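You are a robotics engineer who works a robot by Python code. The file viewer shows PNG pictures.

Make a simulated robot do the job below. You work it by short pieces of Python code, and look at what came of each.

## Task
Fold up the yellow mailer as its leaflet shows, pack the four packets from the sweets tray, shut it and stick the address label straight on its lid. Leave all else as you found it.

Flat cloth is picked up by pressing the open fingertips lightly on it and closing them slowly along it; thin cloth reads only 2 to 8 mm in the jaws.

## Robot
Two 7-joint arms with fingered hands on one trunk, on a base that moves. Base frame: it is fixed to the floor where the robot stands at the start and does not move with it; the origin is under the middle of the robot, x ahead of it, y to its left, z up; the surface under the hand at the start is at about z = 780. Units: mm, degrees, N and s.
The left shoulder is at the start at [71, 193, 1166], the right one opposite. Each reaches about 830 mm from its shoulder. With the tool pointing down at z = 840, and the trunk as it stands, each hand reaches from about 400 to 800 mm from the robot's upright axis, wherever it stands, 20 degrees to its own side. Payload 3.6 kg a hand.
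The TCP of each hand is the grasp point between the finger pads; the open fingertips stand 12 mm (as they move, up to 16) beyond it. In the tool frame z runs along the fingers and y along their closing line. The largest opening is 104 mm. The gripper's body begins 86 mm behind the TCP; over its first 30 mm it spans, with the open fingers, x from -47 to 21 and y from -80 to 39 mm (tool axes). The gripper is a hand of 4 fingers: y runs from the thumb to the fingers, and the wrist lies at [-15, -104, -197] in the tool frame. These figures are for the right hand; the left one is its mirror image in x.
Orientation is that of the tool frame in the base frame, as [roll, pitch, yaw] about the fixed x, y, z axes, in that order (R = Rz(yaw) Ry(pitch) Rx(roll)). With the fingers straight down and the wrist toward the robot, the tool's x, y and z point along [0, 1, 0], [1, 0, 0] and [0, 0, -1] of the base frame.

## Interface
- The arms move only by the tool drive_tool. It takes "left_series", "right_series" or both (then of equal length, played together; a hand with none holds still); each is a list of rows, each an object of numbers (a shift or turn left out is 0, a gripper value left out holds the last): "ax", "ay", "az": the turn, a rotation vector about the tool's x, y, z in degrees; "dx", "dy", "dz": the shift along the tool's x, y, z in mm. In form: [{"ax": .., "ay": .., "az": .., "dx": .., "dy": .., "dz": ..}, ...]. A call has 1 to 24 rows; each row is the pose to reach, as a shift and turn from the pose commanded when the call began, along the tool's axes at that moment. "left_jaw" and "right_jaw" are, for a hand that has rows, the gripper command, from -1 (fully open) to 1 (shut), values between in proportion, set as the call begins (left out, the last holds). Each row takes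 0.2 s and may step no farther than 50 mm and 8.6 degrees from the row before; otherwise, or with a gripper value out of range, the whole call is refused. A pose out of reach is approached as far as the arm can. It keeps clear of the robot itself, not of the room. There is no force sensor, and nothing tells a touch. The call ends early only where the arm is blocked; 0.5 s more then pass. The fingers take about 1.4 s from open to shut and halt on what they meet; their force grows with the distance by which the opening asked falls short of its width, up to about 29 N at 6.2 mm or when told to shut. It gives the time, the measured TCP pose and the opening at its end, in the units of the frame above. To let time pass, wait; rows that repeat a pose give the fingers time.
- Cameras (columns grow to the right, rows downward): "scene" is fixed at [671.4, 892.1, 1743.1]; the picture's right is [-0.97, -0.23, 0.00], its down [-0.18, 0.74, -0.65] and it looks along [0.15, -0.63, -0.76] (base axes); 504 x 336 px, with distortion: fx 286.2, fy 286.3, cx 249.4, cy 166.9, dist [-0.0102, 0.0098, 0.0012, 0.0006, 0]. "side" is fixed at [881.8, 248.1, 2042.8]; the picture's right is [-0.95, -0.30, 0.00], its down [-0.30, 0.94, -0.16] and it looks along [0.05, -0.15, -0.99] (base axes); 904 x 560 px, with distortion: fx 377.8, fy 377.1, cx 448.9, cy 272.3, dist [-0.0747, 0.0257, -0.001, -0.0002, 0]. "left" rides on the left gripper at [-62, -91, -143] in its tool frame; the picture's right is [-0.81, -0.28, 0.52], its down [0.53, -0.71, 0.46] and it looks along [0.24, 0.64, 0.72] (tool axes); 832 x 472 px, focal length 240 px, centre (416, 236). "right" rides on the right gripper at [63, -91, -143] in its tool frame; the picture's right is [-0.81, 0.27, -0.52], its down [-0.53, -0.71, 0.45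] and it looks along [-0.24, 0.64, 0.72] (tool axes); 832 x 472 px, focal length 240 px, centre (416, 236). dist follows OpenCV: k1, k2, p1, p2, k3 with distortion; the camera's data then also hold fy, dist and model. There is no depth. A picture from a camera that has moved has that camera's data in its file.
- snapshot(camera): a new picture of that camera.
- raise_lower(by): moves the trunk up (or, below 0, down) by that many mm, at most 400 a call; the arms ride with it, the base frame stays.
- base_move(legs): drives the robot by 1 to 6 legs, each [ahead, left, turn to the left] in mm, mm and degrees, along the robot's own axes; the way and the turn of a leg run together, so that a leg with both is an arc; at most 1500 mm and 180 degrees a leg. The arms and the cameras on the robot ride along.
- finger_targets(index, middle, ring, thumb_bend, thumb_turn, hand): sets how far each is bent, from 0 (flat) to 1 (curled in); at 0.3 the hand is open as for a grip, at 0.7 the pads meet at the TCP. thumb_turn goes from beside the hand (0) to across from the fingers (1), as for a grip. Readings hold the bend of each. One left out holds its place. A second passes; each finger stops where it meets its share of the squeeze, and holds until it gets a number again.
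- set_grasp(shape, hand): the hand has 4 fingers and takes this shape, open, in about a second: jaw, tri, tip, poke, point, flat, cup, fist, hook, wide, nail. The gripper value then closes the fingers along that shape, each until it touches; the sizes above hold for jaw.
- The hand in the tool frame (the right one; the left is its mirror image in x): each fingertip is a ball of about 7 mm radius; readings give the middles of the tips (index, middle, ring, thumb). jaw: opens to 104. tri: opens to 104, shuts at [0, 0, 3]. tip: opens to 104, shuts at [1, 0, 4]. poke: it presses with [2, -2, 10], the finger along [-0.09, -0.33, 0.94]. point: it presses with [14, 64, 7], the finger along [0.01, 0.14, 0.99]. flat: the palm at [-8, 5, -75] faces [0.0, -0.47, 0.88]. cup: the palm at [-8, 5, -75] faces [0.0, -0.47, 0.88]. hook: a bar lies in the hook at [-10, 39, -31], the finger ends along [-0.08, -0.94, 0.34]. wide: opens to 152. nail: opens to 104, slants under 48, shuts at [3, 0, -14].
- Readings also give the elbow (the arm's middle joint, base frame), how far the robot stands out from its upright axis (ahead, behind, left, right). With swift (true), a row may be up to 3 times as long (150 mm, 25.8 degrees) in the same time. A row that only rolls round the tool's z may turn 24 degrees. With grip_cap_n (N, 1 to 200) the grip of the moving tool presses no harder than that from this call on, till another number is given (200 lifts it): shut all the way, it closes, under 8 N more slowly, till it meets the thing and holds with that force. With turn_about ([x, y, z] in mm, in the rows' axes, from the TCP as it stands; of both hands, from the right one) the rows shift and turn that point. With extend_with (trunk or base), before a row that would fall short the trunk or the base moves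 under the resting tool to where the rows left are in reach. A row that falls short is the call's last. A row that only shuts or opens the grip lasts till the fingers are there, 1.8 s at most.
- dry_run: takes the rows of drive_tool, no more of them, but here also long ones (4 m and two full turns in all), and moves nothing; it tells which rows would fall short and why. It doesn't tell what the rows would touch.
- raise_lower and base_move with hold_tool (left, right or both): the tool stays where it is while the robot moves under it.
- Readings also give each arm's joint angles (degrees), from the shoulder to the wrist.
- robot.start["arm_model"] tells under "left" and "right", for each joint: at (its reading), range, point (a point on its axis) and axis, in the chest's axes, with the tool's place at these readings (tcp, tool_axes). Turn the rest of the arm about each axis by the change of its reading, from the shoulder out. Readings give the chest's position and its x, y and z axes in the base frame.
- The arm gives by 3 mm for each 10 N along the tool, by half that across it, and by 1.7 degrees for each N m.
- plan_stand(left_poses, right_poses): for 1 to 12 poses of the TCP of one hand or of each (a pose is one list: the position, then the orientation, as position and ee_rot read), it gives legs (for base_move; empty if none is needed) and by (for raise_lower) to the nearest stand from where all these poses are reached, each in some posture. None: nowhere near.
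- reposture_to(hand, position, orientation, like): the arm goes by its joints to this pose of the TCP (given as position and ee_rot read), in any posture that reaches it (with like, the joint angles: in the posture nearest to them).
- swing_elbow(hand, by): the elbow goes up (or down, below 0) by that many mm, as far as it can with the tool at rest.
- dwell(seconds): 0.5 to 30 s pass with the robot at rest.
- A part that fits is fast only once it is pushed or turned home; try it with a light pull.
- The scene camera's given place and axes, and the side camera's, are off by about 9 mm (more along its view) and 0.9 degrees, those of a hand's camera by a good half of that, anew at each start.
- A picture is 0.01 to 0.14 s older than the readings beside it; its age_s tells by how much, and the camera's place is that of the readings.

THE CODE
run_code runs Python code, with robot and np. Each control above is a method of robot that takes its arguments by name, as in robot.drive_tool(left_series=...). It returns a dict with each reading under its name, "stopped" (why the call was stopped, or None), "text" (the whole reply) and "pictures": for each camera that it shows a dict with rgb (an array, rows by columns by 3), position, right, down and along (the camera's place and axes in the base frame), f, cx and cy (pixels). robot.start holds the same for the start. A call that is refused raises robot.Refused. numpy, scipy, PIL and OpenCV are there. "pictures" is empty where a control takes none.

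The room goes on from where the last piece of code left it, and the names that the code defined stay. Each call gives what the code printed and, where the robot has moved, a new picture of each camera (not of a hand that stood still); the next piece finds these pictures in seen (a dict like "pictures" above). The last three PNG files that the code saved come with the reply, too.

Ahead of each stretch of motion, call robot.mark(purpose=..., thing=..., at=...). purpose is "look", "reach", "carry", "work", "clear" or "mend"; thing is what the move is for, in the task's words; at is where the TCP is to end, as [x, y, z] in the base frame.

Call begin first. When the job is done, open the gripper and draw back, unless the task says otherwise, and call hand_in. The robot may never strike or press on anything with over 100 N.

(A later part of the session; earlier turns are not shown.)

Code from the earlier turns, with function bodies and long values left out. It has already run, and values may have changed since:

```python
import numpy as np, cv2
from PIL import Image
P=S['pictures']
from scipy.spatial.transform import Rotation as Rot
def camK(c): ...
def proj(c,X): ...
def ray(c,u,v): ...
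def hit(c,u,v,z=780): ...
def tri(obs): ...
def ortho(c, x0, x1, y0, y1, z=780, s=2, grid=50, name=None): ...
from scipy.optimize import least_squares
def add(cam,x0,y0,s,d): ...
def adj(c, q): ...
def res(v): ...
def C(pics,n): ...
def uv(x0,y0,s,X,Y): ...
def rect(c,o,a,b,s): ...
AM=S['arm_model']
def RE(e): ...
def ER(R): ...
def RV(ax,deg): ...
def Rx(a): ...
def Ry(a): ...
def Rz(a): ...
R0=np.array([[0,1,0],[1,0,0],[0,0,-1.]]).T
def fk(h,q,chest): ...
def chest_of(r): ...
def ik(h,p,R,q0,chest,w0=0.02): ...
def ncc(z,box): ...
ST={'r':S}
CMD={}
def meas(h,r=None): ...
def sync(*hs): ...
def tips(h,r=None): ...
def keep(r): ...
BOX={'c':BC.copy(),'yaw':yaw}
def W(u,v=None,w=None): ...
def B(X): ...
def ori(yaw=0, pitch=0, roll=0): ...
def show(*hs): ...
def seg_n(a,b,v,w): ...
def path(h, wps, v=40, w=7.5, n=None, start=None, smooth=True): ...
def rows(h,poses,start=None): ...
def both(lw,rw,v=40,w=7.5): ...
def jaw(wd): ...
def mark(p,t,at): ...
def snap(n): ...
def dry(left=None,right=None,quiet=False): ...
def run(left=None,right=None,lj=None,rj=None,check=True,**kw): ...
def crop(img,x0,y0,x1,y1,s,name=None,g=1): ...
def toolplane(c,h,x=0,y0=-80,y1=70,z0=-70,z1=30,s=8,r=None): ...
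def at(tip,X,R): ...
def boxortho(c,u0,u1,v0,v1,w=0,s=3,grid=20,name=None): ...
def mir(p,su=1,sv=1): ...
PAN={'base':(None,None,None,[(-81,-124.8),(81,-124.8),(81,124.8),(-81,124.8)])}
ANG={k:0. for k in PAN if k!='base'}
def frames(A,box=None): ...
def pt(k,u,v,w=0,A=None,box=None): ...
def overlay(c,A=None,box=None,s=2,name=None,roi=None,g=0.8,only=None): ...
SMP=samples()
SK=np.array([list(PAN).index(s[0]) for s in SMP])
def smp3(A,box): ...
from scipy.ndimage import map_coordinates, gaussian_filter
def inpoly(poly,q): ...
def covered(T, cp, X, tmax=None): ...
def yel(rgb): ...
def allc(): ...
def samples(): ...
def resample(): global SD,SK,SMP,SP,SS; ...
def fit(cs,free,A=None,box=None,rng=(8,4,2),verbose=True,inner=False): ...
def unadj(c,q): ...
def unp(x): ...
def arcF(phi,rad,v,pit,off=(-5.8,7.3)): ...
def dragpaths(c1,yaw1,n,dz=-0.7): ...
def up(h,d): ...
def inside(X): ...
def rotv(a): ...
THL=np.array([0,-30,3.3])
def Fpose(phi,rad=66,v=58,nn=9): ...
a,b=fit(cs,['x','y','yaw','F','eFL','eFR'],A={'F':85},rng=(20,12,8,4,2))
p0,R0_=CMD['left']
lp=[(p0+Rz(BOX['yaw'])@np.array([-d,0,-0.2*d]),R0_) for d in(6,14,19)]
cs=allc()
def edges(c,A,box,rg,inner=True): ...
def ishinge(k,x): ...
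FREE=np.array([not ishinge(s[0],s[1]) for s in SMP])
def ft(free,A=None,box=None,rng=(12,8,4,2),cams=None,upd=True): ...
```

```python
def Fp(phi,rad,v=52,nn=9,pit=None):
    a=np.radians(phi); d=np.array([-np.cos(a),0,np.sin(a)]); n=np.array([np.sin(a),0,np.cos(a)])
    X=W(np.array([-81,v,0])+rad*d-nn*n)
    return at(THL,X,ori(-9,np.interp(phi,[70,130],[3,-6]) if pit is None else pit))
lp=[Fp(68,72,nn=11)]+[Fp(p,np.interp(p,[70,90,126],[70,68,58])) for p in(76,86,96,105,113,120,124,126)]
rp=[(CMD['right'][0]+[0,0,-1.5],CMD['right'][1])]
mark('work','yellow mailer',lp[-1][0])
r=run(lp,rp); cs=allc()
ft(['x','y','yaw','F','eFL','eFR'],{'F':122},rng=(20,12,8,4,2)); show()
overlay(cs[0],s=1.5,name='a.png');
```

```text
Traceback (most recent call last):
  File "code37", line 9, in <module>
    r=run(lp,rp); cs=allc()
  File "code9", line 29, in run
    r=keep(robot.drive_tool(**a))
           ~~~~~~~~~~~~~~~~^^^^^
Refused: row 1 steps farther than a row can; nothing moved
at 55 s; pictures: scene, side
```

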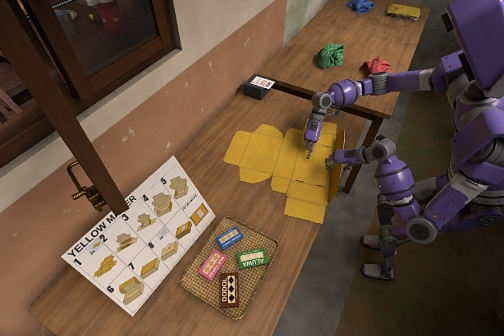

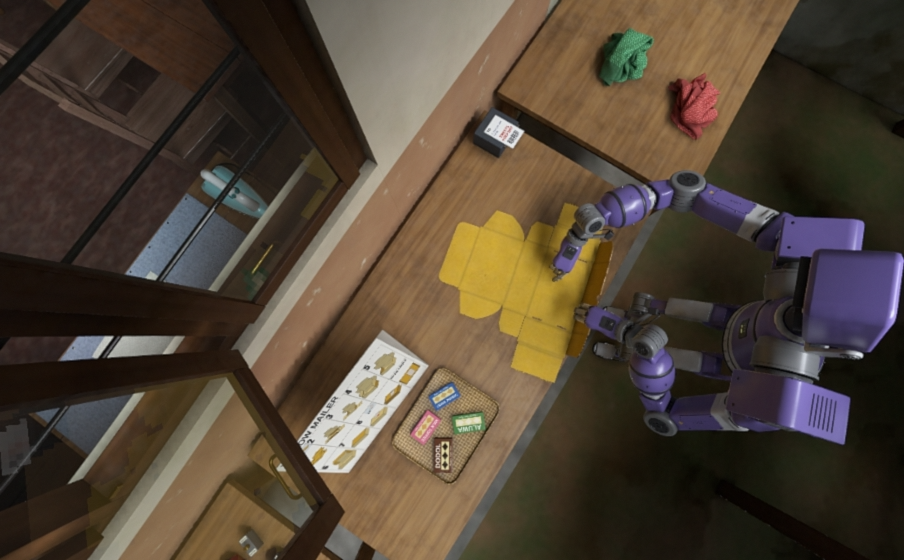

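```python
def dens(h,ps,v=48,w=8.3):
    out=[]; prev=CMD[h]
    for x in ps:
        n=int(np.ceil(seg_n(prev,x,v,w)))
        out+=path(h,[x],n=n,start=prev,smooth=False) if n>1 else [x]; prev=x
    return out
Rc=CMD['left'][1]
def Fp(phi,rad,v=52,nn=9):
    a=np.radians(phi); d=np.array([-np.cos(a),0,np.sin(a)]); n=np.array([np.sin(a),0,np.cos(a)])
    return at(THL,W(np.array([-81,v,0])+rad*d-nn*n),rotv(np.interp(phi,[70,130],[0,8]))@Rc)
lp=[Fp(68,72,nn=11)]+[Fp(p,np.interp(p,[70,90,126],[70,68,58])) for p in(76,86,96,105,113,120,124,126)]
r=run(dens('left',lp),rp); cs=allc()
ft(['x','y','yaw','F','eFL','eFR'],{'F':122},rng=(20,12,8,4,2)); show()
overlay(cs[0],s=1.5,name='a.png');
```

```text
n [243, 152, 284, 270] med 0.28 c [582.7   5.4 782. ] yaw -2.73 x=-0.2(0.1) y=-0.4(0.2) yaw=-0.1(0.0) F=122.4(0.1) eFL=-2.0(0.5) eFR=-0.5(0.3)
left tcp(box) [-25.1  51.   54.8] meas-cmd [-1.2 -0.4  1.7] dang [-0.2 -0.3 -0.1] w 44.7 q [51.5, 16.8, -29.1, 113.0, 19.3, -90.5, 34.8]
   tips(tool) [[-5.9, 30.1, 3.5], [11.0, 28.8, 3.9], [26.5, 29.4, 1.0], [-0.1, -31.6, 2.1]] bend [0.53, 0.53, 0.52, 0.54, 1.0]
   tips(box) [[4.4, 43.1, 50.2], [3.7, 59.7, 47.0], [5.1, 75.4, 47.1], [-56.8, 52.2, 55.0]]
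right tcp(box) [ 25.1 -72.9  11.4] meas-cmd [2.  1.7 6.4] dang [ 0.8 -0.1  0.4] w 86.7 q [81.7, 31.4, -62.8, 76.1, 87.5, -62.0, -51.2]
   tips(tool) [[0.2, 51.4, 3.7], [-9.2, -3.9, -47.3], [-24.7, -6.9, -54.9], [2.6, -57.0, 1.2]] bend [0.35, 0.93, 0.95, 0.38, 0.97]
   tips(box) [[30.4, -21.7, 8.4], [33.8, -78.4, 58.6], [48.9, -83.2, 66.2], [16.5, -129.3, 9.4]]
at 60 s; pictures: scene, left, side, a.png
```

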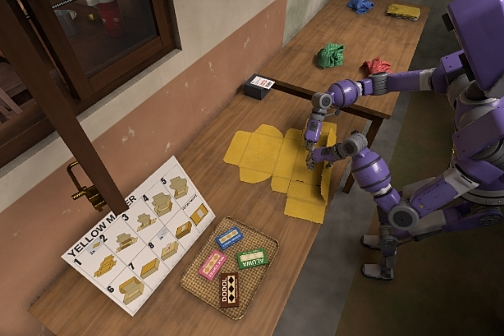

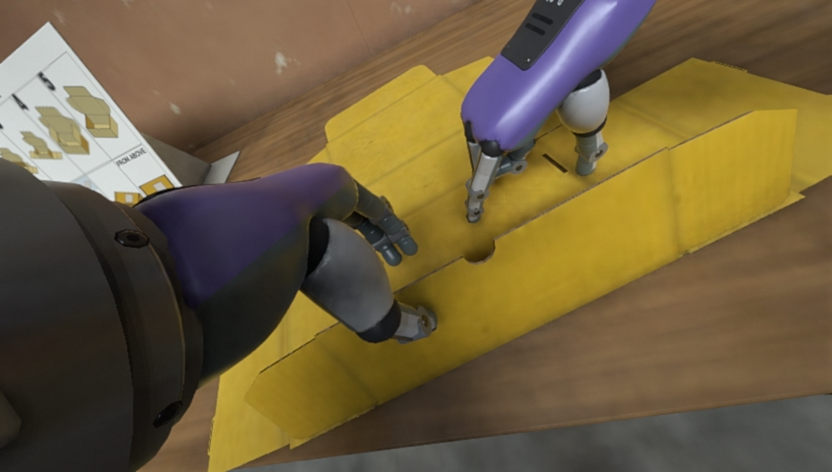

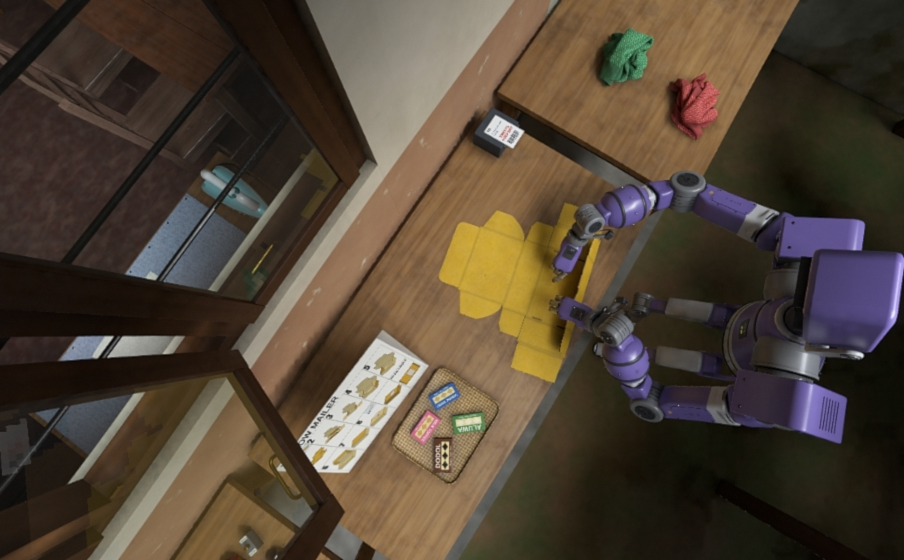

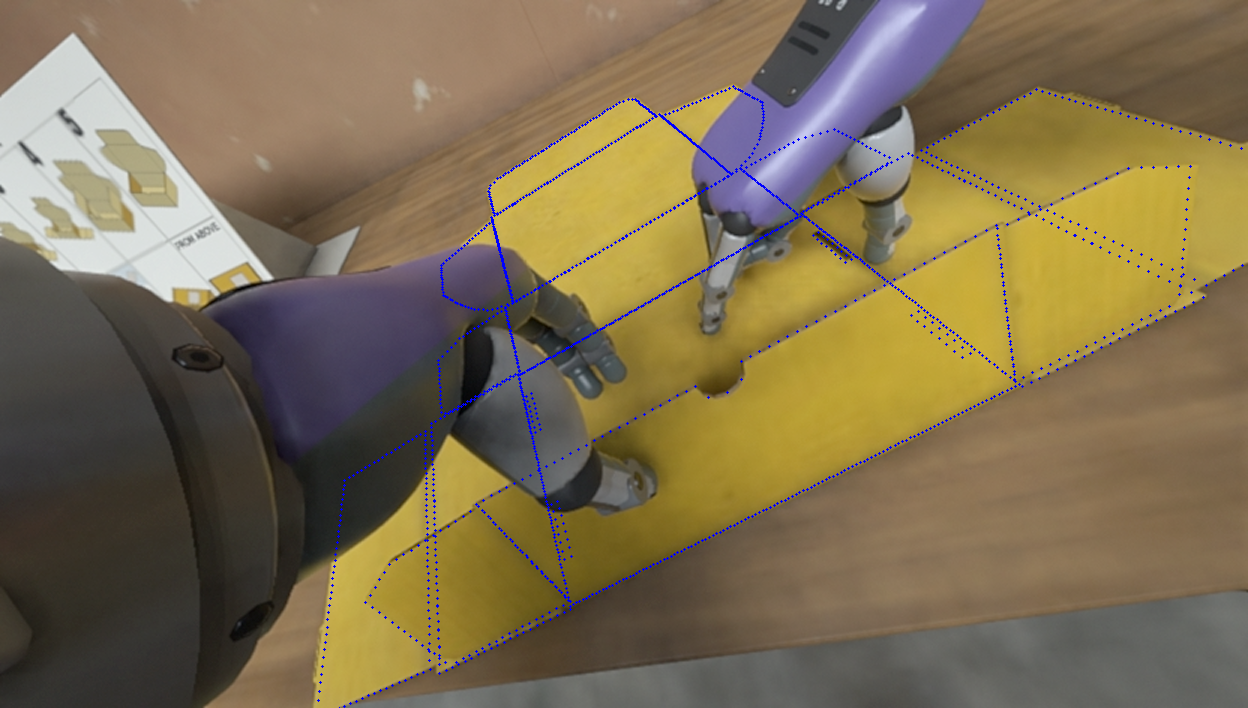

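```python
R1=ori(0,0)
lp=[Fp(129,57),Fp(131,56),Fp(131,56),Fp(122,60,nn=10),Fp(108,62,nn=11),Fp(94,62,nn=12)]
lp+=path('left',[(W(-82,30,58),R1)],v=14,start=lp[-1])
mark('work','yellow mailer',lp[-1][0])
r=run(left=dens('left',lp)); cs=allc()
ft(['x','y','yaw','F','eFL','eFR'],{'F':90},rng=(20,12,8,4,2)); show()
overlay(cs[0],s=1.5,name='a.png');
```

```text
n [258, 103, 238, 257] med 0.48 c [581.5   7.3 782. ] yaw -2.73 x=-1.2(0.2) y=1.9(0.3) yaw=0.0(0.0) F=90.4(0.1) eFL=0.4(0.4) eFR=0.3(0.3)
left tcp(box) [-81.4  27.9  58.6] meas-cmd [-0.7 -0.3  0.6] dang [-0.  -0.3 -0.2] w 45.2 q [47.7, 15.7, -41.3, 125.4, 0.8, -100.8, 41.5]
   tips(tool) [[-5.9, 30.1, 3.5], [11.0, 28.8, 3.9], [26.5, 29.4, 1.0], [-0.1, -30.0, 3.4]] bend [0.53, 0.53, 0.52, 0.52, 1.0]
   tips(box) [[-51.3, 21.9, 55.3], [-52.5, 38.8, 54.9], [-51.9, 54.3, 57.8], [-111.4, 27.9, 55.0]]
right tcp(box) [ 26.4 -74.2  11.4] meas-cmd [2.  2.2 6.4] dang [ 0.9 -0.   0.5] w 87.2 q [81.7, 31.4, -62.7, 76.3, 87.6, -62.0, -51.2]
   tips(tool) [[0.2, 51.4, 3.7], [-9.2, -3.9, -47.3], [-24.7, -6.9, -54.9], [2.6, -57.0, 1.2]] bend [0.36, 0.93, 0.95, 0.38, 0.97]
   tips(box) [[31.5, -23.0, 8.5], [35.1, -79.8, 58.6], [50.2, -84.5, 66.1], [17.9, -130.6, 9.3]]
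at 66 s; pictures: scene, left, side, a.png
```

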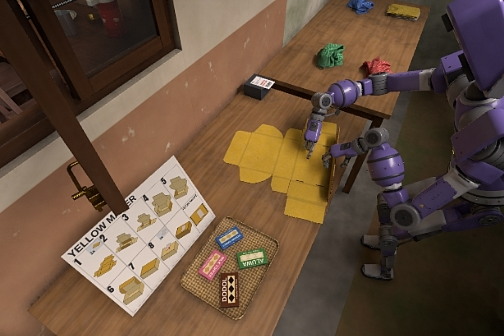

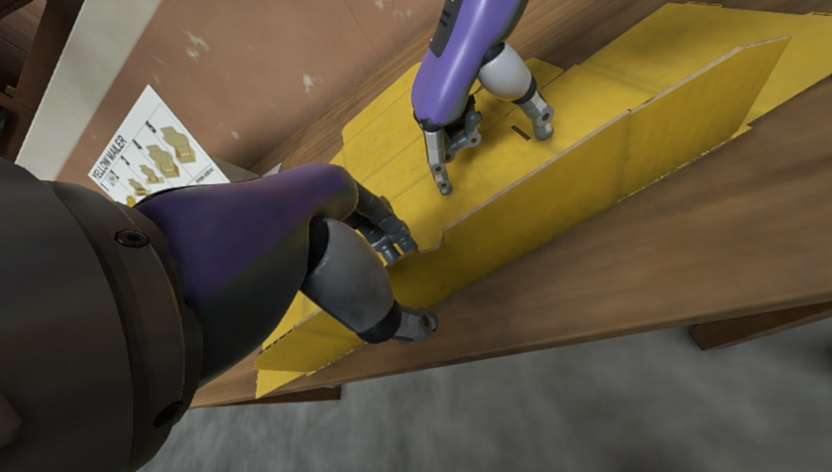

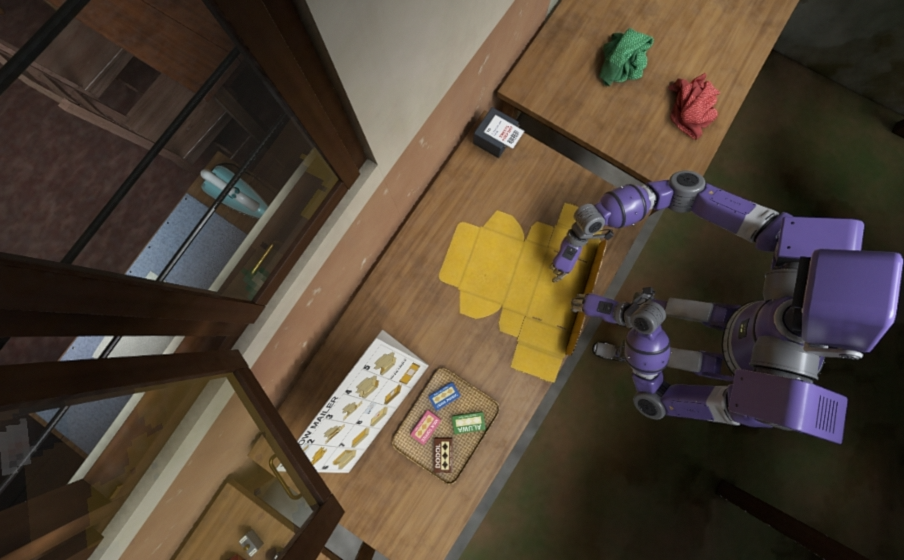

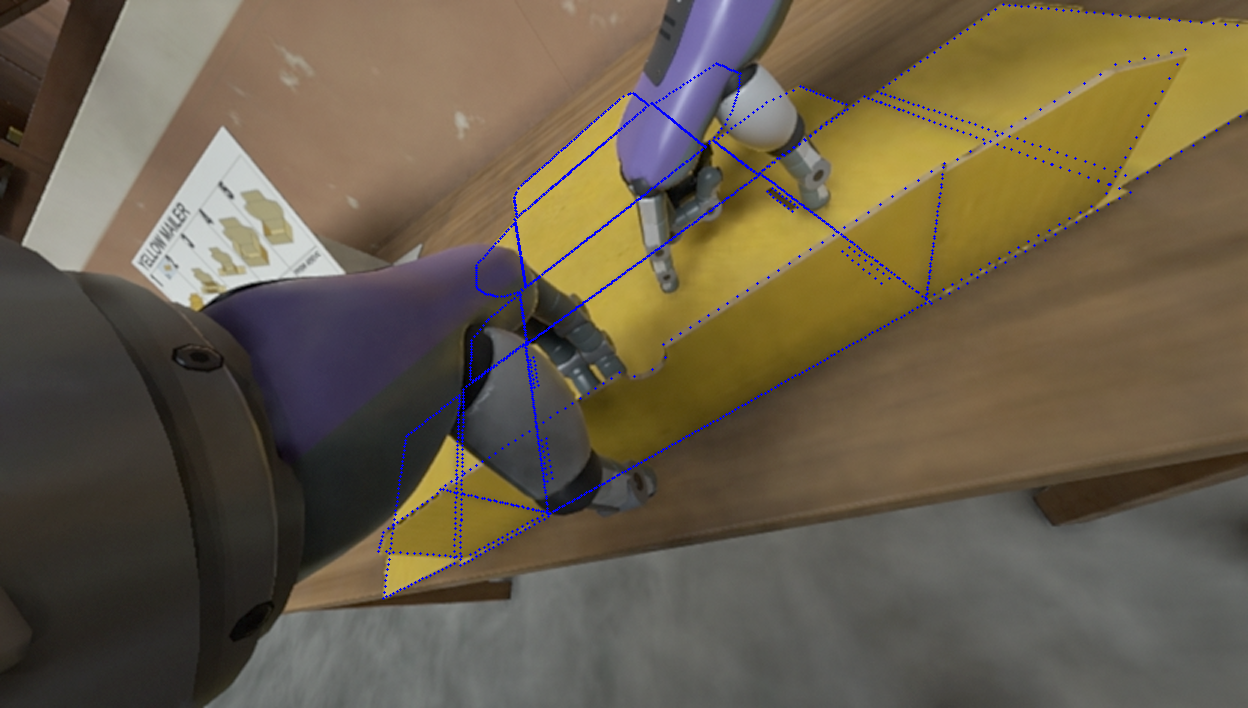

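```python
MCP=np.array([27.,-68.])
def finger(tip,xm):
    # planar chain 45/25/19 from the knuckle, last two joints coupled
    tip=np.array(tip,float); d=tip[1:]-MCP; L=np.linalg.norm(d)
    def ch(a,b):
        t=np.array([a,a-b,a-b-0.9*b]); return MCP+np.cumsum(np.array([45,25,19.])[:,None]*np.stack([np.sin(t),np.cos(t)],1),0)
    bs=np.linspace(0,1.9,96); ls=np.array([np.linalg.norm(ch(0,b)[-1]-MCP) for b in bs]); b=bs[np.argmin(abs(ls-L))]
    e=ch(0,b)[-1]-MCP; a=np.arctan2(d[0],d[1])-np.arctan2(e[0],e[1]); J=ch(a,b); J[-1]=tip[1:]
    xs=np.interp([0,45,70,89],[0,89],[xm,tip[0]]); pts=np.c_[xs,np.vstack([MCP,J])]
    return [(pts[0],pts[1],11,9.5),(pts[1],pts[2],9.5,8.5),(pts[2],pts[3],8.5,7.3)]
def handcaps(h,tp):
    tp=np.array(tp,float).copy(); m=np.array([1 if h=='right' else -1,1,1.]); tp*=m; caps=[]
    for i,xm in enumerate((10,-12,-34)): caps+=[(*c,'f%d'%i) for c in finger(tp[i],xm)]
    t=tp[3]
    if t[2]<-8: ip=t+[0,-21,-9]; mc=ip+[0,3,-32]
    else:
        a=np.radians(np.interp(t[1],[-84,-59,-26,-8],[-35,-17,28,35])); ip=t-23*np.array([0,np.sin(a),np.cos(a)])
        a=np.radians(np.interp(t[1],[-84,-59,-26,-8],[-45,-25,5,25])); mc=ip-32*np.array([0,np.sin(a),np.cos(a)])
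    tb=np.array([0,-22,-88.])
    caps+=[(ip,t,9.5,8,'th'),(mc,ip,10.5,9.5,'th'),(tb,mc,17,13,'th')]
    for x in(8,-12,-32): caps.append((np.array([x,20,-74.]),np.array([x*0.5-6,-45,-113.]),13,17,'palm'))
    caps+=[(np.array([-15,-58,-133.]),np.array([-15,-104,-197.]),31,36,'wrist'),(np.array([63,-95,-147.]),np.array([63,-100,-153.]),17,17,'cam'),(np.array([10,-85,-160.]),np.array([63,-98,-150.]),8,8,'cam')]
    S_=[];Rr=[];N=[]
    for a,b,r0,r1,nm in caps:
        n=max(2,int(np.linalg.norm(b-a)/(0.7*r0))+1)
        for f in np.linspace(0,1,n): S_.append((a+f*(b-a))*m); Rr.append(r0+f*(r1-r0)); N.append(nm)
    return np.array(S_),np.array(Rr),np.array(N)
def drawhand(im,c,h,pose,tp,s,roi=(0,0),col=(255,0,0)):
    S_,Rr,N=handcaps(h,tp); X=pose[0]+S_@pose[1].T; q=proj(c,X); z=(X-c['position'])@np.array(c['along'])
    m=np.zeros(im.shape[:2],np.uint8)
    for a,r_,zz in zip(q,Rr,z):
        if zz>20 and abs(a).max()<3000: cv2.circle(m,(int((a[0]+.5-roi[0])*s),int((a[1]+.5-roi[1])*s)),int(r_*c['f']/zz*s),255,-1)
    im[cv2.morphologyEx(m,cv2.MORPH_GRADIENT,np.ones((2,2)))>0]=col
    return im
im=crop(cs[0]['rgb'],330,0,630,200,4,g=0.8).copy(); drawhand(im,cs[0],'right',meas('right'),ST['r']['right_fingertips'],4,(330,0)); Image.fromarray(im).save('a.png')
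im=crop(cs[2]['rgb'],520,170,720,400,5,g=0.8).copy()
for h in('left','right'): drawhand(im,cs[2],h,meas(h),ST['r'][h+'_fingertips'],5,(520,170))
Image.fromarray(im).save('b.png')
im=crop(cs[3]['rgb'],280,80,420,220,7,g=0.8).copy()
for h in('left','right'): drawhand(im,cs[3],h,meas(h),ST['r'][h+'_fingertips'],7,(280,80))
Image.fromarray(im).save('c.png')
# second table: near corner
print(tri([(C(P,'scene'),388,119),(C(P,'side'),692,203)]),tri([(C(P,'scene'),257,73),(C(P,'side'),498,93)]))
```

```text
(array([ 203.09387032, -445.12280336,  747.89622152]), [array([ 3. , -0.9]), array([-4.8,  0.1])]) (array([ 982.63955937, -624.52315148,  796.07466949]), [array([ 0.4, -0. ]), array([-0.6,  0. ])])
at 66 s; pictures: a.png, b.png, c.png
```

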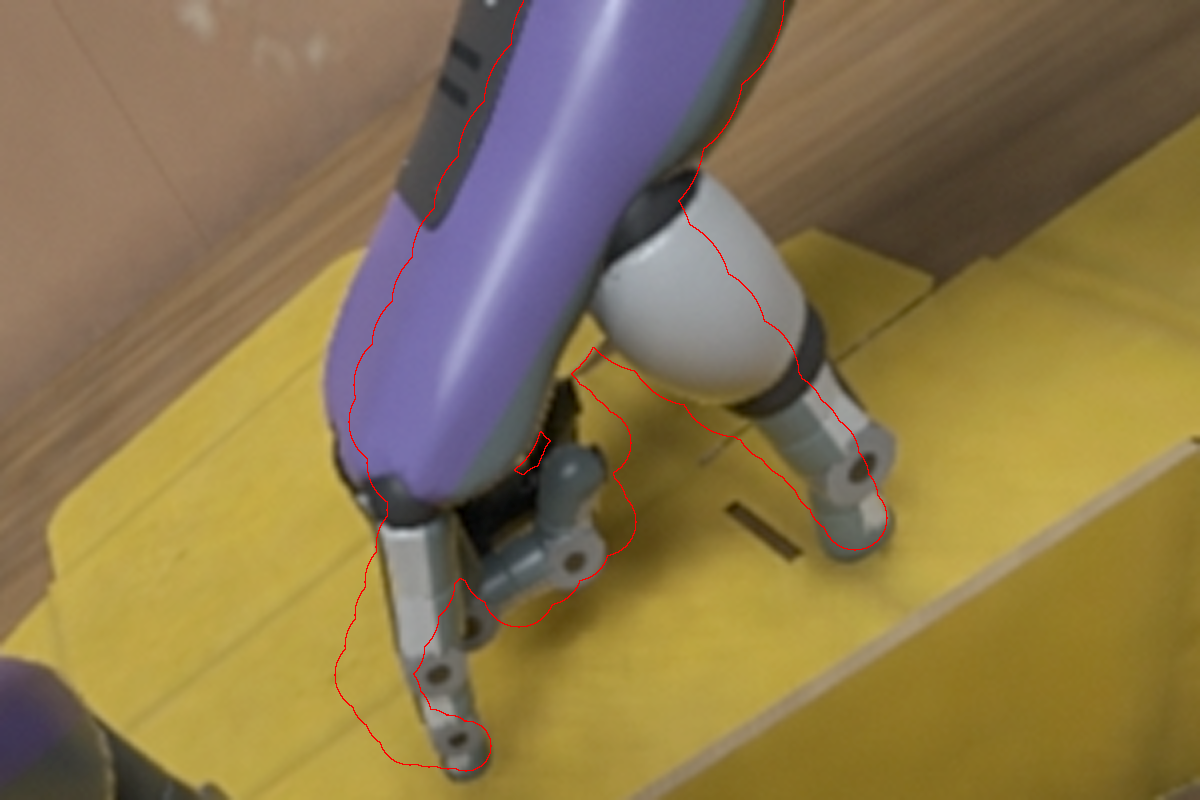

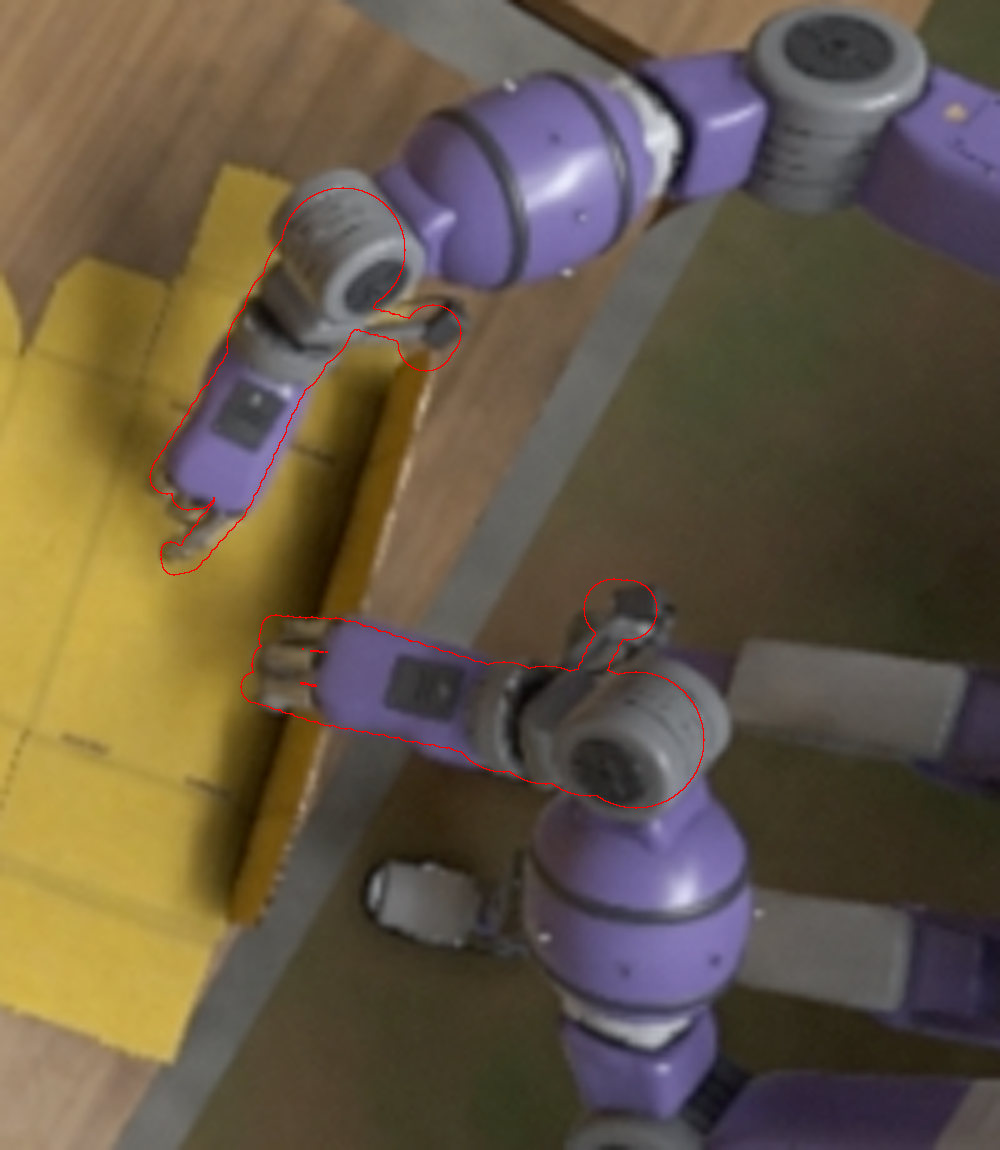

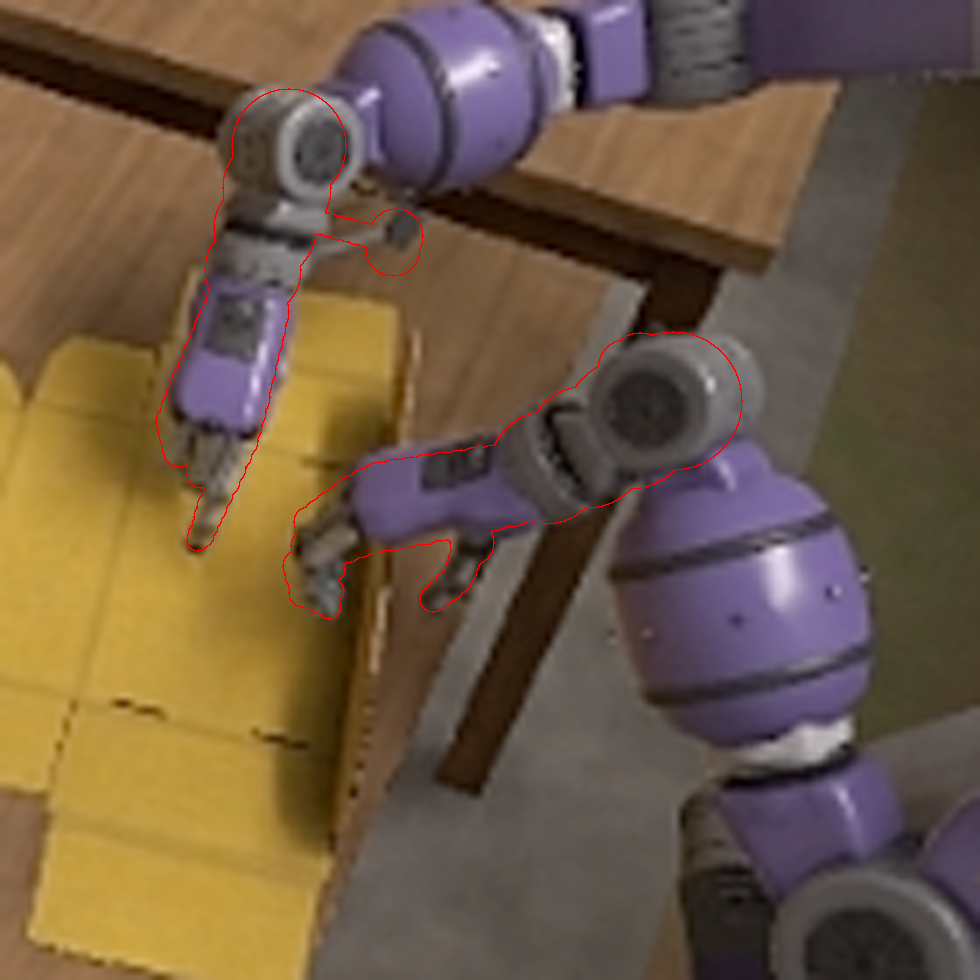

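```python
Image.fromarray(toolplane(cs[0],'right',x=12,y0=-90,y1=80,z0=-140,z1=20,s=6)).save('a.png')
Image.fromarray(toolplane(cs[1],'left',x=-14,y0=-70,y1=80,z0=-90,z1=20,s=6)).save('b.png')
```

```text
at 66 s; pictures: a.png, b.png
```

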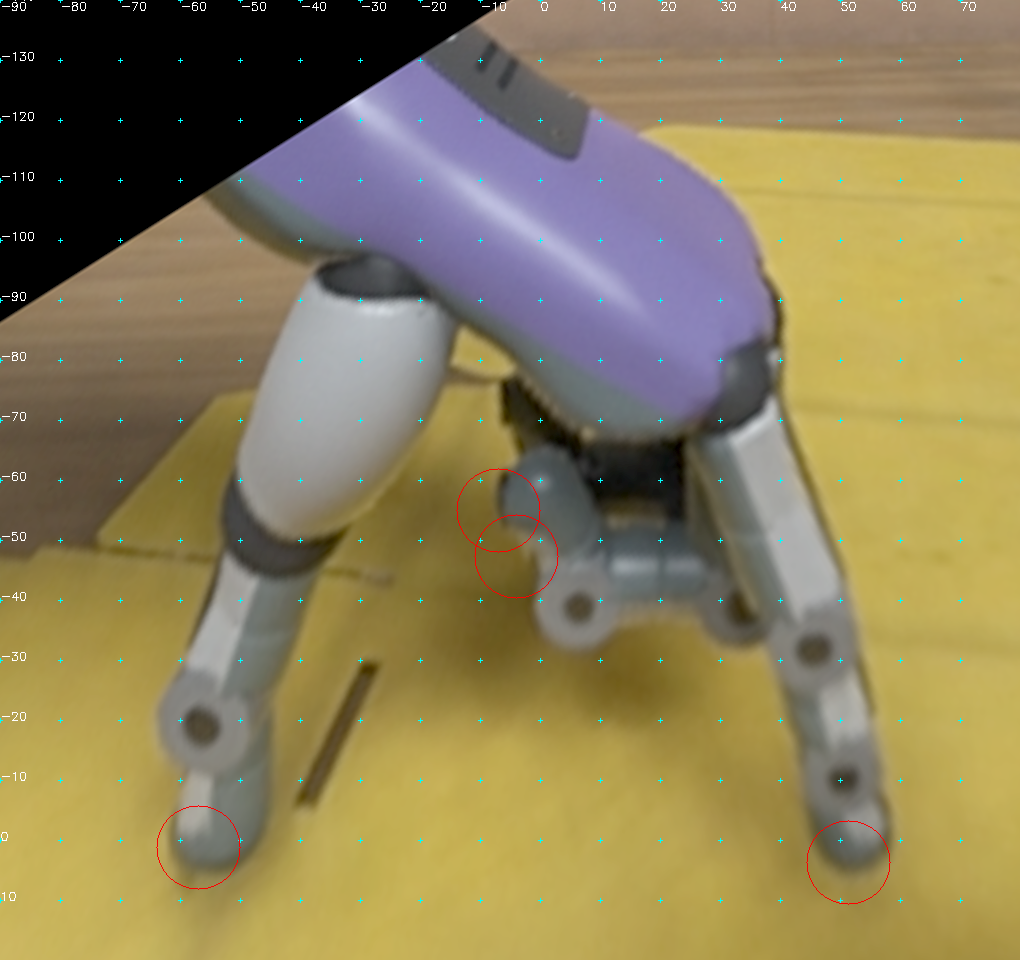

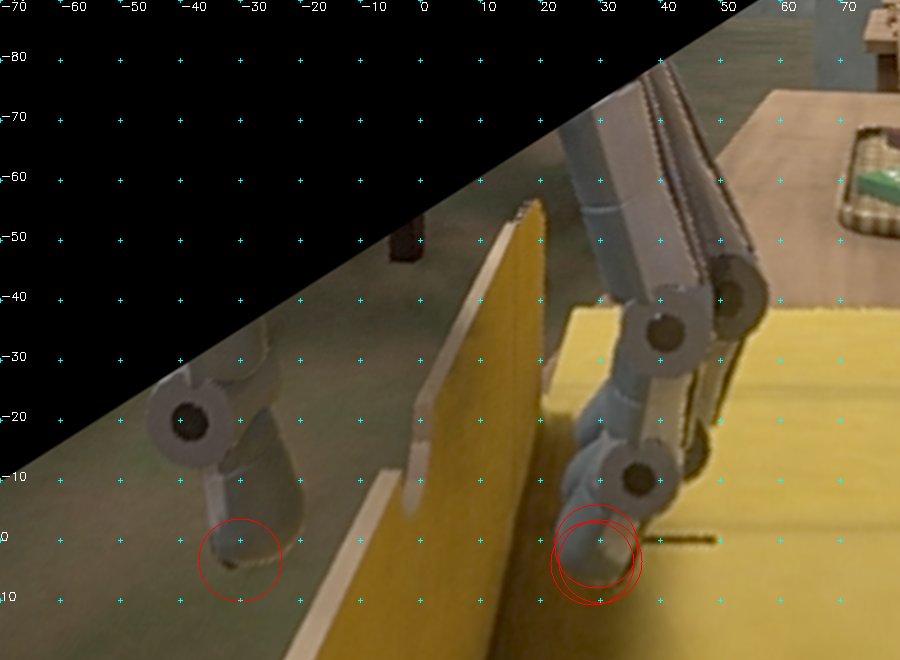

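```python
MCP=np.array([29.,-74.]); LK=np.array([46,23,14.])
def finger(tip,xm):
    tip=np.array(tip,float); d=tip[1:]-MCP; L=np.linalg.norm(d)
    def ch(a,b):
        t=np.array([a,a-b,a-b-1.0*b]); return MCP+np.cumsum(LK[:,None]*np.stack([np.sin(t),np.cos(t)],1),0)
    bs=np.linspace(0,1.7,86); ls=np.array([np.linalg.norm(ch(0,b)[-1]-MCP) for b in bs]); b=bs[np.argmin(abs(ls-L))]
    e=ch(0,b)[-1]-MCP; a=np.arctan2(d[0],d[1])-np.arctan2(e[0],e[1]); J=ch(a,b); J[-1]=tip[1:]
    xs=np.interp([0,46,69,83],[0,83],[xm,tip[0]]); pts=np.c_[xs,np.vstack([MCP,J])]
    return [(pts[0],pts[1],9.5,8.5),(pts[1],pts[2],8.5,8),(pts[2],pts[3],8,7.3)]
def handcaps(h,tp):
    tp=np.array(tp,float).copy(); m=np.array([1 if h=='right' else -1,1,1.]); tp*=m; caps=[]
    for i,xm in enumerate((6,-11,-28)): caps+=[(*c,'f%d'%i) for c in finger(tp[i],xm)]
    t=tp[3]
    if t[2]<-8: ip=t+[0,-20,-8]; mc=ip+[0,5,-31]
    else:
        a=np.radians(np.interp(t[1],[-84,-57,-30,-8],[-25,-3,25,40])); ip=t-21*np.array([0,np.sin(a),np.cos(a)])
        a=np.radians(np.interp(t[1],[-84,-57,-30,-8],[-40,-20,5,22])); mc=ip-32*np.array([0,np.sin(a),np.cos(a)])
    tb=np.array([0,-27,-90.]); mid=(tb+mc)/2
    caps+=[(ip,t,9.5,8,'th'),(mc,ip,10,9.5,'th'),(mid,mc,17,11,'th'),(tb,mid,13,17,'th')]
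    for x in(5,-12,-28): caps.append((np.array([x,20,-81.]),np.array([x*0.6-5,-42,-120.]),15,19,'palm'))
    caps+=[(np.array([-15,-58,-136.]),np.array([-15,-104,-197.]),31,36,'wrist'),(np.array([-15,-104,-197.]),np.array([-15,-112,-208.]),46,46,'wrist'),(np.array([66,-97,-150.]),np.array([67,-101,-154.]),15,15,'cam'),(np.array([10,-85,-160.]),np.array([66,-98,-152.]),8,8,'cam')]
    S_=[];Rr=[];N=[]
    for a,b,r0,r1,nm in caps:
        n=max(2,int(np.linalg.norm(b-a)/(0.7*min(r0,r1)))+1)
        for f in np.linspace(0,1,n): S_.append((a+f*(b-a))*m); Rr.append(r0+f*(r1-r0)); N.append(nm)
    return np.array(S_),np.array(Rr),np.array(N)
def d2poly(poly,q):
    p=np.array(poly,float); a=p; b=np.roll(p,-1,0); e=b-a
    t=np.clip(((q[:,None]-a)*e).sum(2)/(e*e).sum(1),0,1); d=np.linalg.norm(q[:,None]-(a+t[...,None]*e),axis=2).min(1)
    return np.where(inpoly(poly,q),0,d)
def clear(X,Rr,T,keys=None):
    out={}
    for k,(R,t) in T.items():
        if keys and k not in keys: continue
        l=(X-t)@R; out[k]=np.hypot(l[:,2],d2poly(PAN[k][3],l[:,:2]))-Rr-1.2
    ins=(X[:,0]-442-0.273*X[:,1])*0.9646
    out['table']=np.where(ins>0,X[:,2]-780.5,np.hypot(ins,np.maximum(X[:,2]-780.5,0)))-Rr
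    return out
def report(h,pose,tp,A=None,box=None,lim=8):
    S_,Rr,N=handcaps(h,tp); c=clear(pose[0]+S_@pose[1].T,Rr,frames({**ANG,**(A or {})},box)); o=[]
    for k,d in c.items():
        for nm in dict.fromkeys(N):
            m=d[N==nm].min()
            if m<lim: o.append(f'{nm}-{k}:{m:.0f}')
    return ' '.join(o)
JAWR=np.array([[6,58,3],[-11,59,4],[-28,59,0],[0,-59,2.6]]); JAWL=JAWR*[-1,1,1]
def jawtips(h,wd):
    y=(wd+14)/2; t=np.array([[6,y,4],[-11,y,4],[-27.5,y+1,0],[0,-y,3]]); return t*([1,1,1] if h=='right' else [-1,1,1])
def render(items,A=None,box=None,view=(-60,25),ctr=None,s=1.6,size=(640,520)):
    # items: (hand,pose,tips,q)
    box=box or BOX; T=frames({**ANG,**(A or {})},box); az,el=np.radians(view)
    d=-np.array([np.cos(el)*np.cos(az+np.pi),np.cos(el)*np.sin(az+np.pi),np.sin(el)]); d=Rz(box['yaw'])@d
    rt=np.cross(d,[0,0,1.]); rt/=np.linalg.norm(rt); dn=np.cross(d,rt)
    ctr=box['c']+[0,0,90] if ctr is None else ctr
    pts=[];rad=[];col=[]
    for k,(R,t) in T.items():
        p=np.array(PAN[k][3]); g=np.stack(np.meshgrid(np.arange(p[:,0].min(),p[:,0].max(),2.2),np.arange(p[:,1].min(),p[:,1].max(),2.2)),-1).reshape(-1,2); g=g[inpoly(PAN[k][3],g)]
        X=np.c_[g,np.zeros(len(g))]@R.T+t; sh=0.55+0.45*abs(R[:,2]@np.array([.3,.45,.84])); hs=hash(k)%30
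        pts.append(X); rad.append(np.full(len(X),1.5)); col.append(np.tile(np.array([235-hs,195-hs,50])*sh,(len(X),1)))
    for h,pose,tp,*q in items:
        S_,Rr,N=handcaps(h,tp); pts.append(pose[0]+S_@pose[1].T); rad.append(Rr); col.append(np.array([{'th':(200,200,200),'cam':(30,30,30),'palm':(130,90,200),'wrist':(110,110,110)}.get(n,(80,130,140)) for n in N]))
        if q:
            J=q[0]; X=np.vstack([np.linspace(J[5],J[3],12),np.linspace(J[3],J[1],12)]); pts.append(X); rad.append(np.r_[35,45,55,58,58,55,48,42,42,42,45,50,np.full(12,48)]); col.append(np.tile([150,110,210],(24,1)))
    X=np.vstack(pts)-ctr; rad=np.concatenate(rad); col=np.vstack(col); im=np.full((size[1],size[0],3),245,np.uint8)
    for i in np.argsort(-(X@d)+rad*0.5):
        c=(int(size[0]/2+s*X[i]@rt),int(size[1]/2+s*X[i]@dn)); cv2.circle(im,c,max(2,int(rad[i]*s)),tuple(int(x) for x in col[i]),-1)
        if rad[i]>3: cv2.circle(im,c,int(rad[i]*s),tuple(int(x*0.7) for x in col[i]),1)
    return im
TB=dict(c=np.array([442+0.273*35+45/0.9646,35,782.]),yaw=-15.3)
def solve_contact(h,tp,ti,panel,side,R_init,xy0,lo,hi,A,box,margin=4,wR=0.06,q0=None,chest=None,tmargin=8,skip=(),wq=1):
    # fingertip ti touches the panel's face (side -1: outer face) at a flat place within lo..hi
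    S_,Rr,N=handcaps(h,tp); T=frames({**ANG,**A},box); Rp,t=T[panel]; tip=np.array(tp[ti],float)
    nm='th' if ti==3 else 'f%d'%ti
    dist=np.min([np.linalg.norm(S_-np.array(tp[i]),axis=1) for i in ([3] if ti==3 else [0,1,2])],0)
    mg=np.clip((dist-3)*0.12,0,margin)-0.3; rg=np.array(AM[h]['range'])
    def pose(x):
        R=Rot.from_rotvec(np.radians(x[:3])).as_matrix()@R_init
        return at(tip,t+Rp@np.array([x[3],x[4],side*(9.2 if ti==3 else 8.6)]),R)
    def f(x):
        p,R=pose(x); c=clear(p+S_@R.T,Rr,T); r=[np.minimum(d-(tmargin if k=='table' else mg),0) for k,d in c.items() if k not in skip]
        r+=[x[:3]*wR,(x[3:5]-xy0)*0.1]
        if q0 is not None:
            a,b,_,_=fk(h,x[5:],chest); r+=[(a-p)*0.5,np.degrees(Rot.from_matrix(b@R.T).as_rotvec()),(x[5:]-q0)*0.01,wq*0.3*np.minimum(x[5:]-rg[:,0]-[8,8,8,22,8,8,8],0),wq*0.3*np.minimum(rg[:,1]-8-x[5:],0)]
        return np.concatenate(r)
    x0=np.r_[0,0,0,xy0]; l=np.r_[-90,-90,-90,lo]; u=np.r_[90,90,90,hi]
    if q0 is not None: x0=np.r_[x0,q0]; l=np.r_[l,np.full(7,-400)]; u=np.r_[u,np.full(7,400)]
    s=least_squares(f,x0,bounds=(l,u),max_nfev=60)
    return pose(s.x),s.x[3:5],(s.x[5:] if q0 is not None else None),s.cost
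def frameR(z,y):
    z=np.array(z,float); z/=np.linalg.norm(z); y=np.array(y,float); y-=z*(y@z); y/=np.linalg.norm(y); return np.c_[np.cross(y,z),y,z]
ch=chest_of(ST['r']); q=np.array(ST['r']['right_joint angles']); ims=[]; SC={}
for phi,roll in((127,95),(110,90),(90,80),(65,60),(45,40)):
    Rb=Rz(TB['yaw'])@Ry(90-roll)@Rx(-10)@Rz(33)@frameR([0,1,0],[1,0,0])
    A={'B':phi}; q0=ik('right',TB['c']+Rz(TB['yaw'])@[60,-150,60],Rb,q if phi<127 else [50,30,-40,70,0,-40,60],ch)[0]
    ti=2 if phi>100 else 1
    ps,xy,q,cost=solve_contact('right',JAWR,ti,'B',-1,Rb,np.array([135,-108.]),[115,-114],[155,-90],A,TB,q0=q0,chest=ch)
    SC[phi]=ps; J=fk('right',q,ch)[2]
    print(phi,xy.round(0),q.round(0),round(cost,1),'elbow',J[3].round(0),'wrist',J[5].round(0),report('right',ps,JAWR,A,TB))
    if phi in(127,45): ims.append(np.hstack([render([('right',ps,JAWR,J)],A,TB,view=v,s=0.9) for v in((90,12),(20,75))]))
Image.fromarray(np.vstack(ims)).save('a.png')
```

```text
127 [ 135. -108.] [ 26.  14.  10. 100.  93. -79.   5.] 0.0 elbow [ 141. -273.  865.] wrist [ 427. -316.  882.] f1-B:7 f2-B:0 f2-eBR:7
110 [ 135. -108.] [ 29.  15.   9.  97.  93. -80.  11.] 0.0 elbow [ 161. -279.  868.] wrist [ 446. -321.  890.] f1-B:4 f2-B:0 f2-eBR:8 palm-eBR:6
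90 [ 135. -108.] [ 34.  17.   8.  88.  94. -82.  17.] 0.0 elbow [ 186. -285.  874.] wrist [ 471. -334.  880.] f0-B:3 f1-B:0 f2-B:-0 f0-lid:8 f1-eBR:3 f2-eBR:4 palm-eBR:6
65 [ 135. -108.] [ 41.  18.   5.  78.  95. -86.  34.] 0.0 elbow [ 222. -292.  886.] wrist [ 507. -343.  876.] f0-B:1 f1-B:0 f2-B:1 f0-lid:7 f0-eBR:8 f1-eBR:3 f2-eBR:4 palm-eBR:5
45 [ 137. -109.] [ 50.  20.   1.  66.  95. -90.  49.] 0.1 elbow [ 263. -298.  906.] wrist [ 546. -351.  878.] f0-B:1 f1-B:0 f2-B:1 f0-lid:5 f0-eBR:7 f1-eBR:2 f2-eBR:3 palm-eBR:4 f0-wR:8 f2-table:8
at 66 s; pictures: a.png
```

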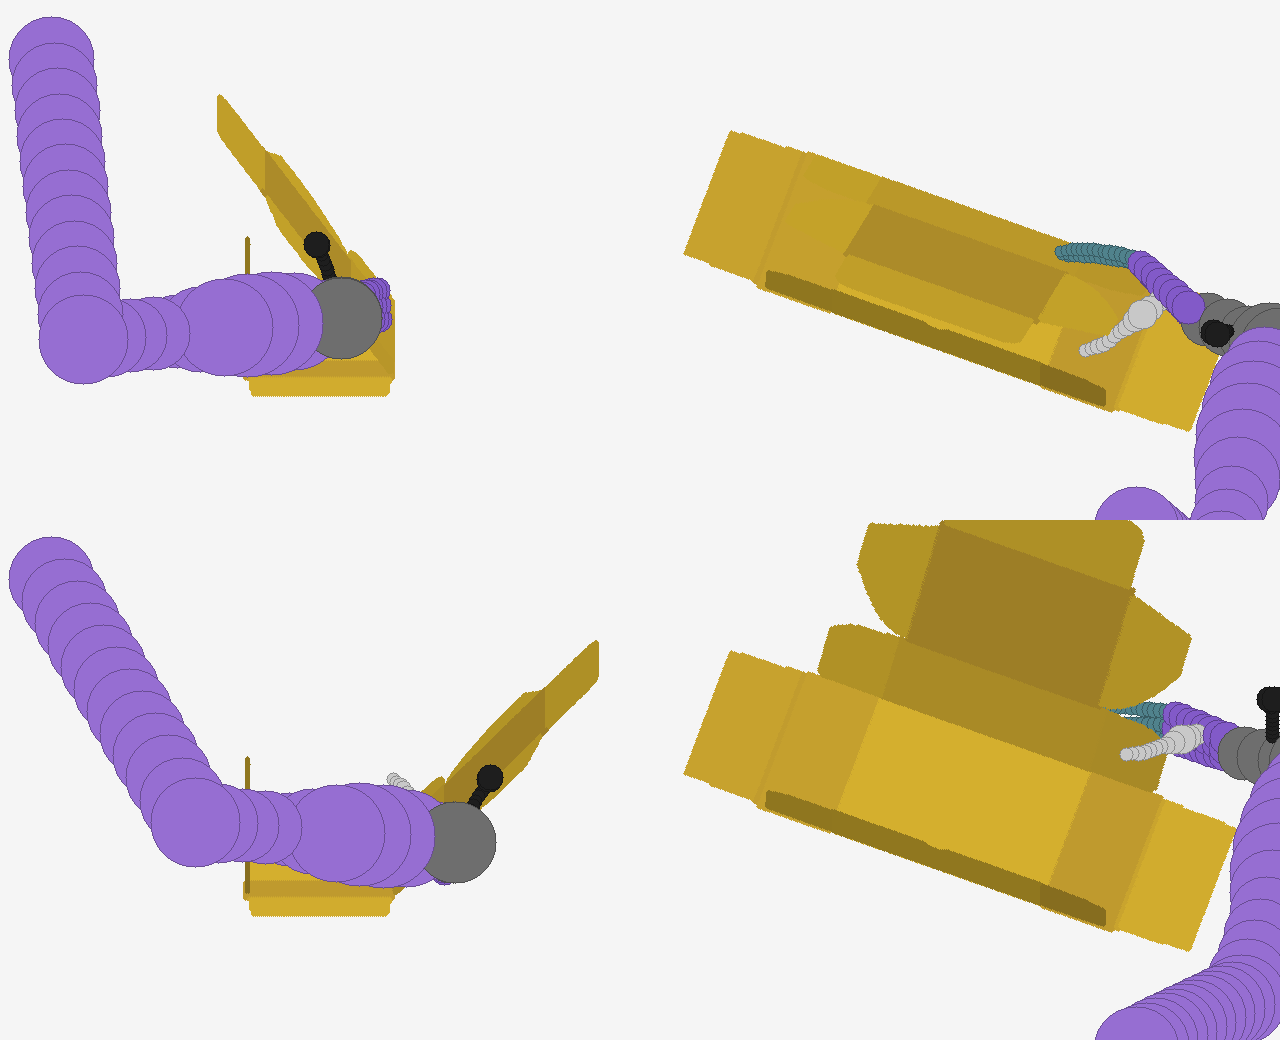

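```python
def inbox(box,u,v,w): return box['c']+Rz(box['yaw'])@np.array([u,v,w],float)
def oriB(box,yaw=0,pitch=0,roll=0): return Rz(box['yaw']+yaw)@Rx(roll)@Ry(-pitch)@R0
for roll in(0,-15,-25,-35):
    q=ST['r']['left_joint angles']
    for pit,dw in((0,0),(12,-15),(22,-18)):
        q,e1,e2=ik('left',inbox(TB,-81-pit,22,58+dw),oriB(TB,0,pit,roll),q,ch); print(roll,pit,q.round(0),round(e1,1),fk('left',q,ch)[2][[3,5]].round(0).tolist())
SH=jawtips('left',0)
for u in(-15,0,15):
    for pit in(15,25,32):
        ps=at(SH[1]*[0,0,1],inbox(TB,u,-60,9),oriB(TB,0,pit)); print(u,pit,report('left',ps,SH,{'B':127},TB,lim=14))
```

```text
0 0 [ 37.  30. -38. 142.  10. -96.  37.] 0.0 [[193.0, 331.0, 894.0], [329.0, 120.0, 1037.0]]
0 12 [ 23.  34. -39. 143.  -6. -76.  38.] 9.6 [[126.0, 352.0, 897.0], [287.0, 130.0, 990.0]]
0 22 [  8.  36. -36. 143. -23. -56.  43.] 7.4 [[60.0, 360.0, 911.0], [245.0, 142.0, 956.0]]
-15 0 [ 29.  32. -24. 141.  26. -83.  35.] 0.0 [[156.0, 347.0, 896.0], [342.0, 168.0, 1027.0]]
-15 12 [ 12.  32. -21. 143.  12. -63.  34.] 1.4 [[78.0, 351.0, 901.0], [293.0, 176.0, 985.0]]
-15 22 [ -1.  29. -19. 143.   1. -45.  32.] 0.8 [[16.0, 337.0, 912.0], [254.0, 179.0, 956.0]]
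-25 0 [ 23.  30. -14. 138.  38. -76.  30.] 0.0 [[130.0, 342.0, 891.0], [351.0, 199.0, 1012.0]]
-25 12 [  7.  28. -11. 140.  27. -58.  26.] 0.0 [[53.0, 332.0, 897.0], [299.0, 201.0, 974.0]]
-25 22 [ -4.  24. -10. 141.  21. -41.  22.] 0.0 [[-3.0, 316.0, 910.0], [260.0, 200.0, 946.0]]
-35 0 [ 19.  24.  -5. 133.  49. -75.  22.] 0.0 [[108.0, 316.0, 880.0], [358.0, 226.0, 993.0]]
-35 12 [  4.  20.  -2. 136.  43. -57.  14.] 0.0 [[34.0, 296.0, 886.0], [305.0, 225.0, 957.0]]
-35 22 [ -6.  16.  -2. 137.  42. -42.   7.] 0.0 [[-17.0, 280.0, 903.0], [265.0, 220.0, 931.0]]
-15 15 f0-base:2 f1-base:2 f2-base:6 th-base:-1 th-F:0 palm-F:12 f0-lid:4 f1-lid:4 f2-lid:4 palm-lid:5 f0-table:5 f1-table:5 f2-table:9 th-table:2
-15 25 f0-base:3 f1-base:3 f2-base:8 th-base:-2 th-F:-13 palm-F:-1 f0-table:6 f1-table:6 f2-table:10 th-table:0
-15 32 f0-base:4 f1-base:4 f2-base:8 th-base:-3 th-F:-15 palm-F:-9 f0-table:7 f1-table:7 f2-table:11 th-table:-0
0 15 f0-base:2 f1-base:2 f2-base:6 th-base:-1 f0-B:9 f1-B:9 f2-B:5 f0-lid:-8 f1-lid:-8 f2-lid:-8 palm-lid:-7 f0-table:5 f1-table:5 f2-table:9 th-table:2
0 25 f0-base:3 f1-base:3 f2-base:8 th-base:-2 th-F:2 palm-F:-0 wrist-F:10 f2-B:12 f0-lid:4 f1-lid:4 f2-lid:4 palm-lid:6 f0-table:6 f1-table:6 f2-table:10 th-table:0
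0 32 f0-base:4 f1-base:4 f2-base:8 th-base:-3 th-F:-6 palm-F:-10 wrist-F:13 f0-lid:13 f1-lid:13 f2-lid:13 f0-table:7 f1-table:7 f2-table:11 th-table:-0
15 15 f0-base:2 f1-base:2 f2-base:6 th-base:-1 f0-B:-6 f1-B:-6 f2-B:-9 f0-lid:-10 f1-lid:-10 f2-lid:-10 palm-lid:-14 f0-table:5 f1-table:5 f2-table:9 th-table:2
15 25 f0-base:3 f1-base:3 f2-base:8 th-base:-2 palm-F:1 wrist-F:1 f0-B:3 f1-B:3 f2-B:-1 f0-lid:-8 f1-lid:-8 f2-lid:-8 palm-lid:-6 f0-table:6 f1-table:6 f2-table:10 th-table:0
15 32 f0-base:4 f1-base:4 f2-base:8 th-base:-3 th-F:9 palm-F:-9 wrist-F:-1 f0-B:9 f1-B:9 f2-B:4 f0-lid:1 f1-lid:1 f2-lid:1 palm-lid:4 f0-table:7 f1-table:7 f2-table:11 th-table:-0
at 66 s; pictures: none, as the robot has not moved
```

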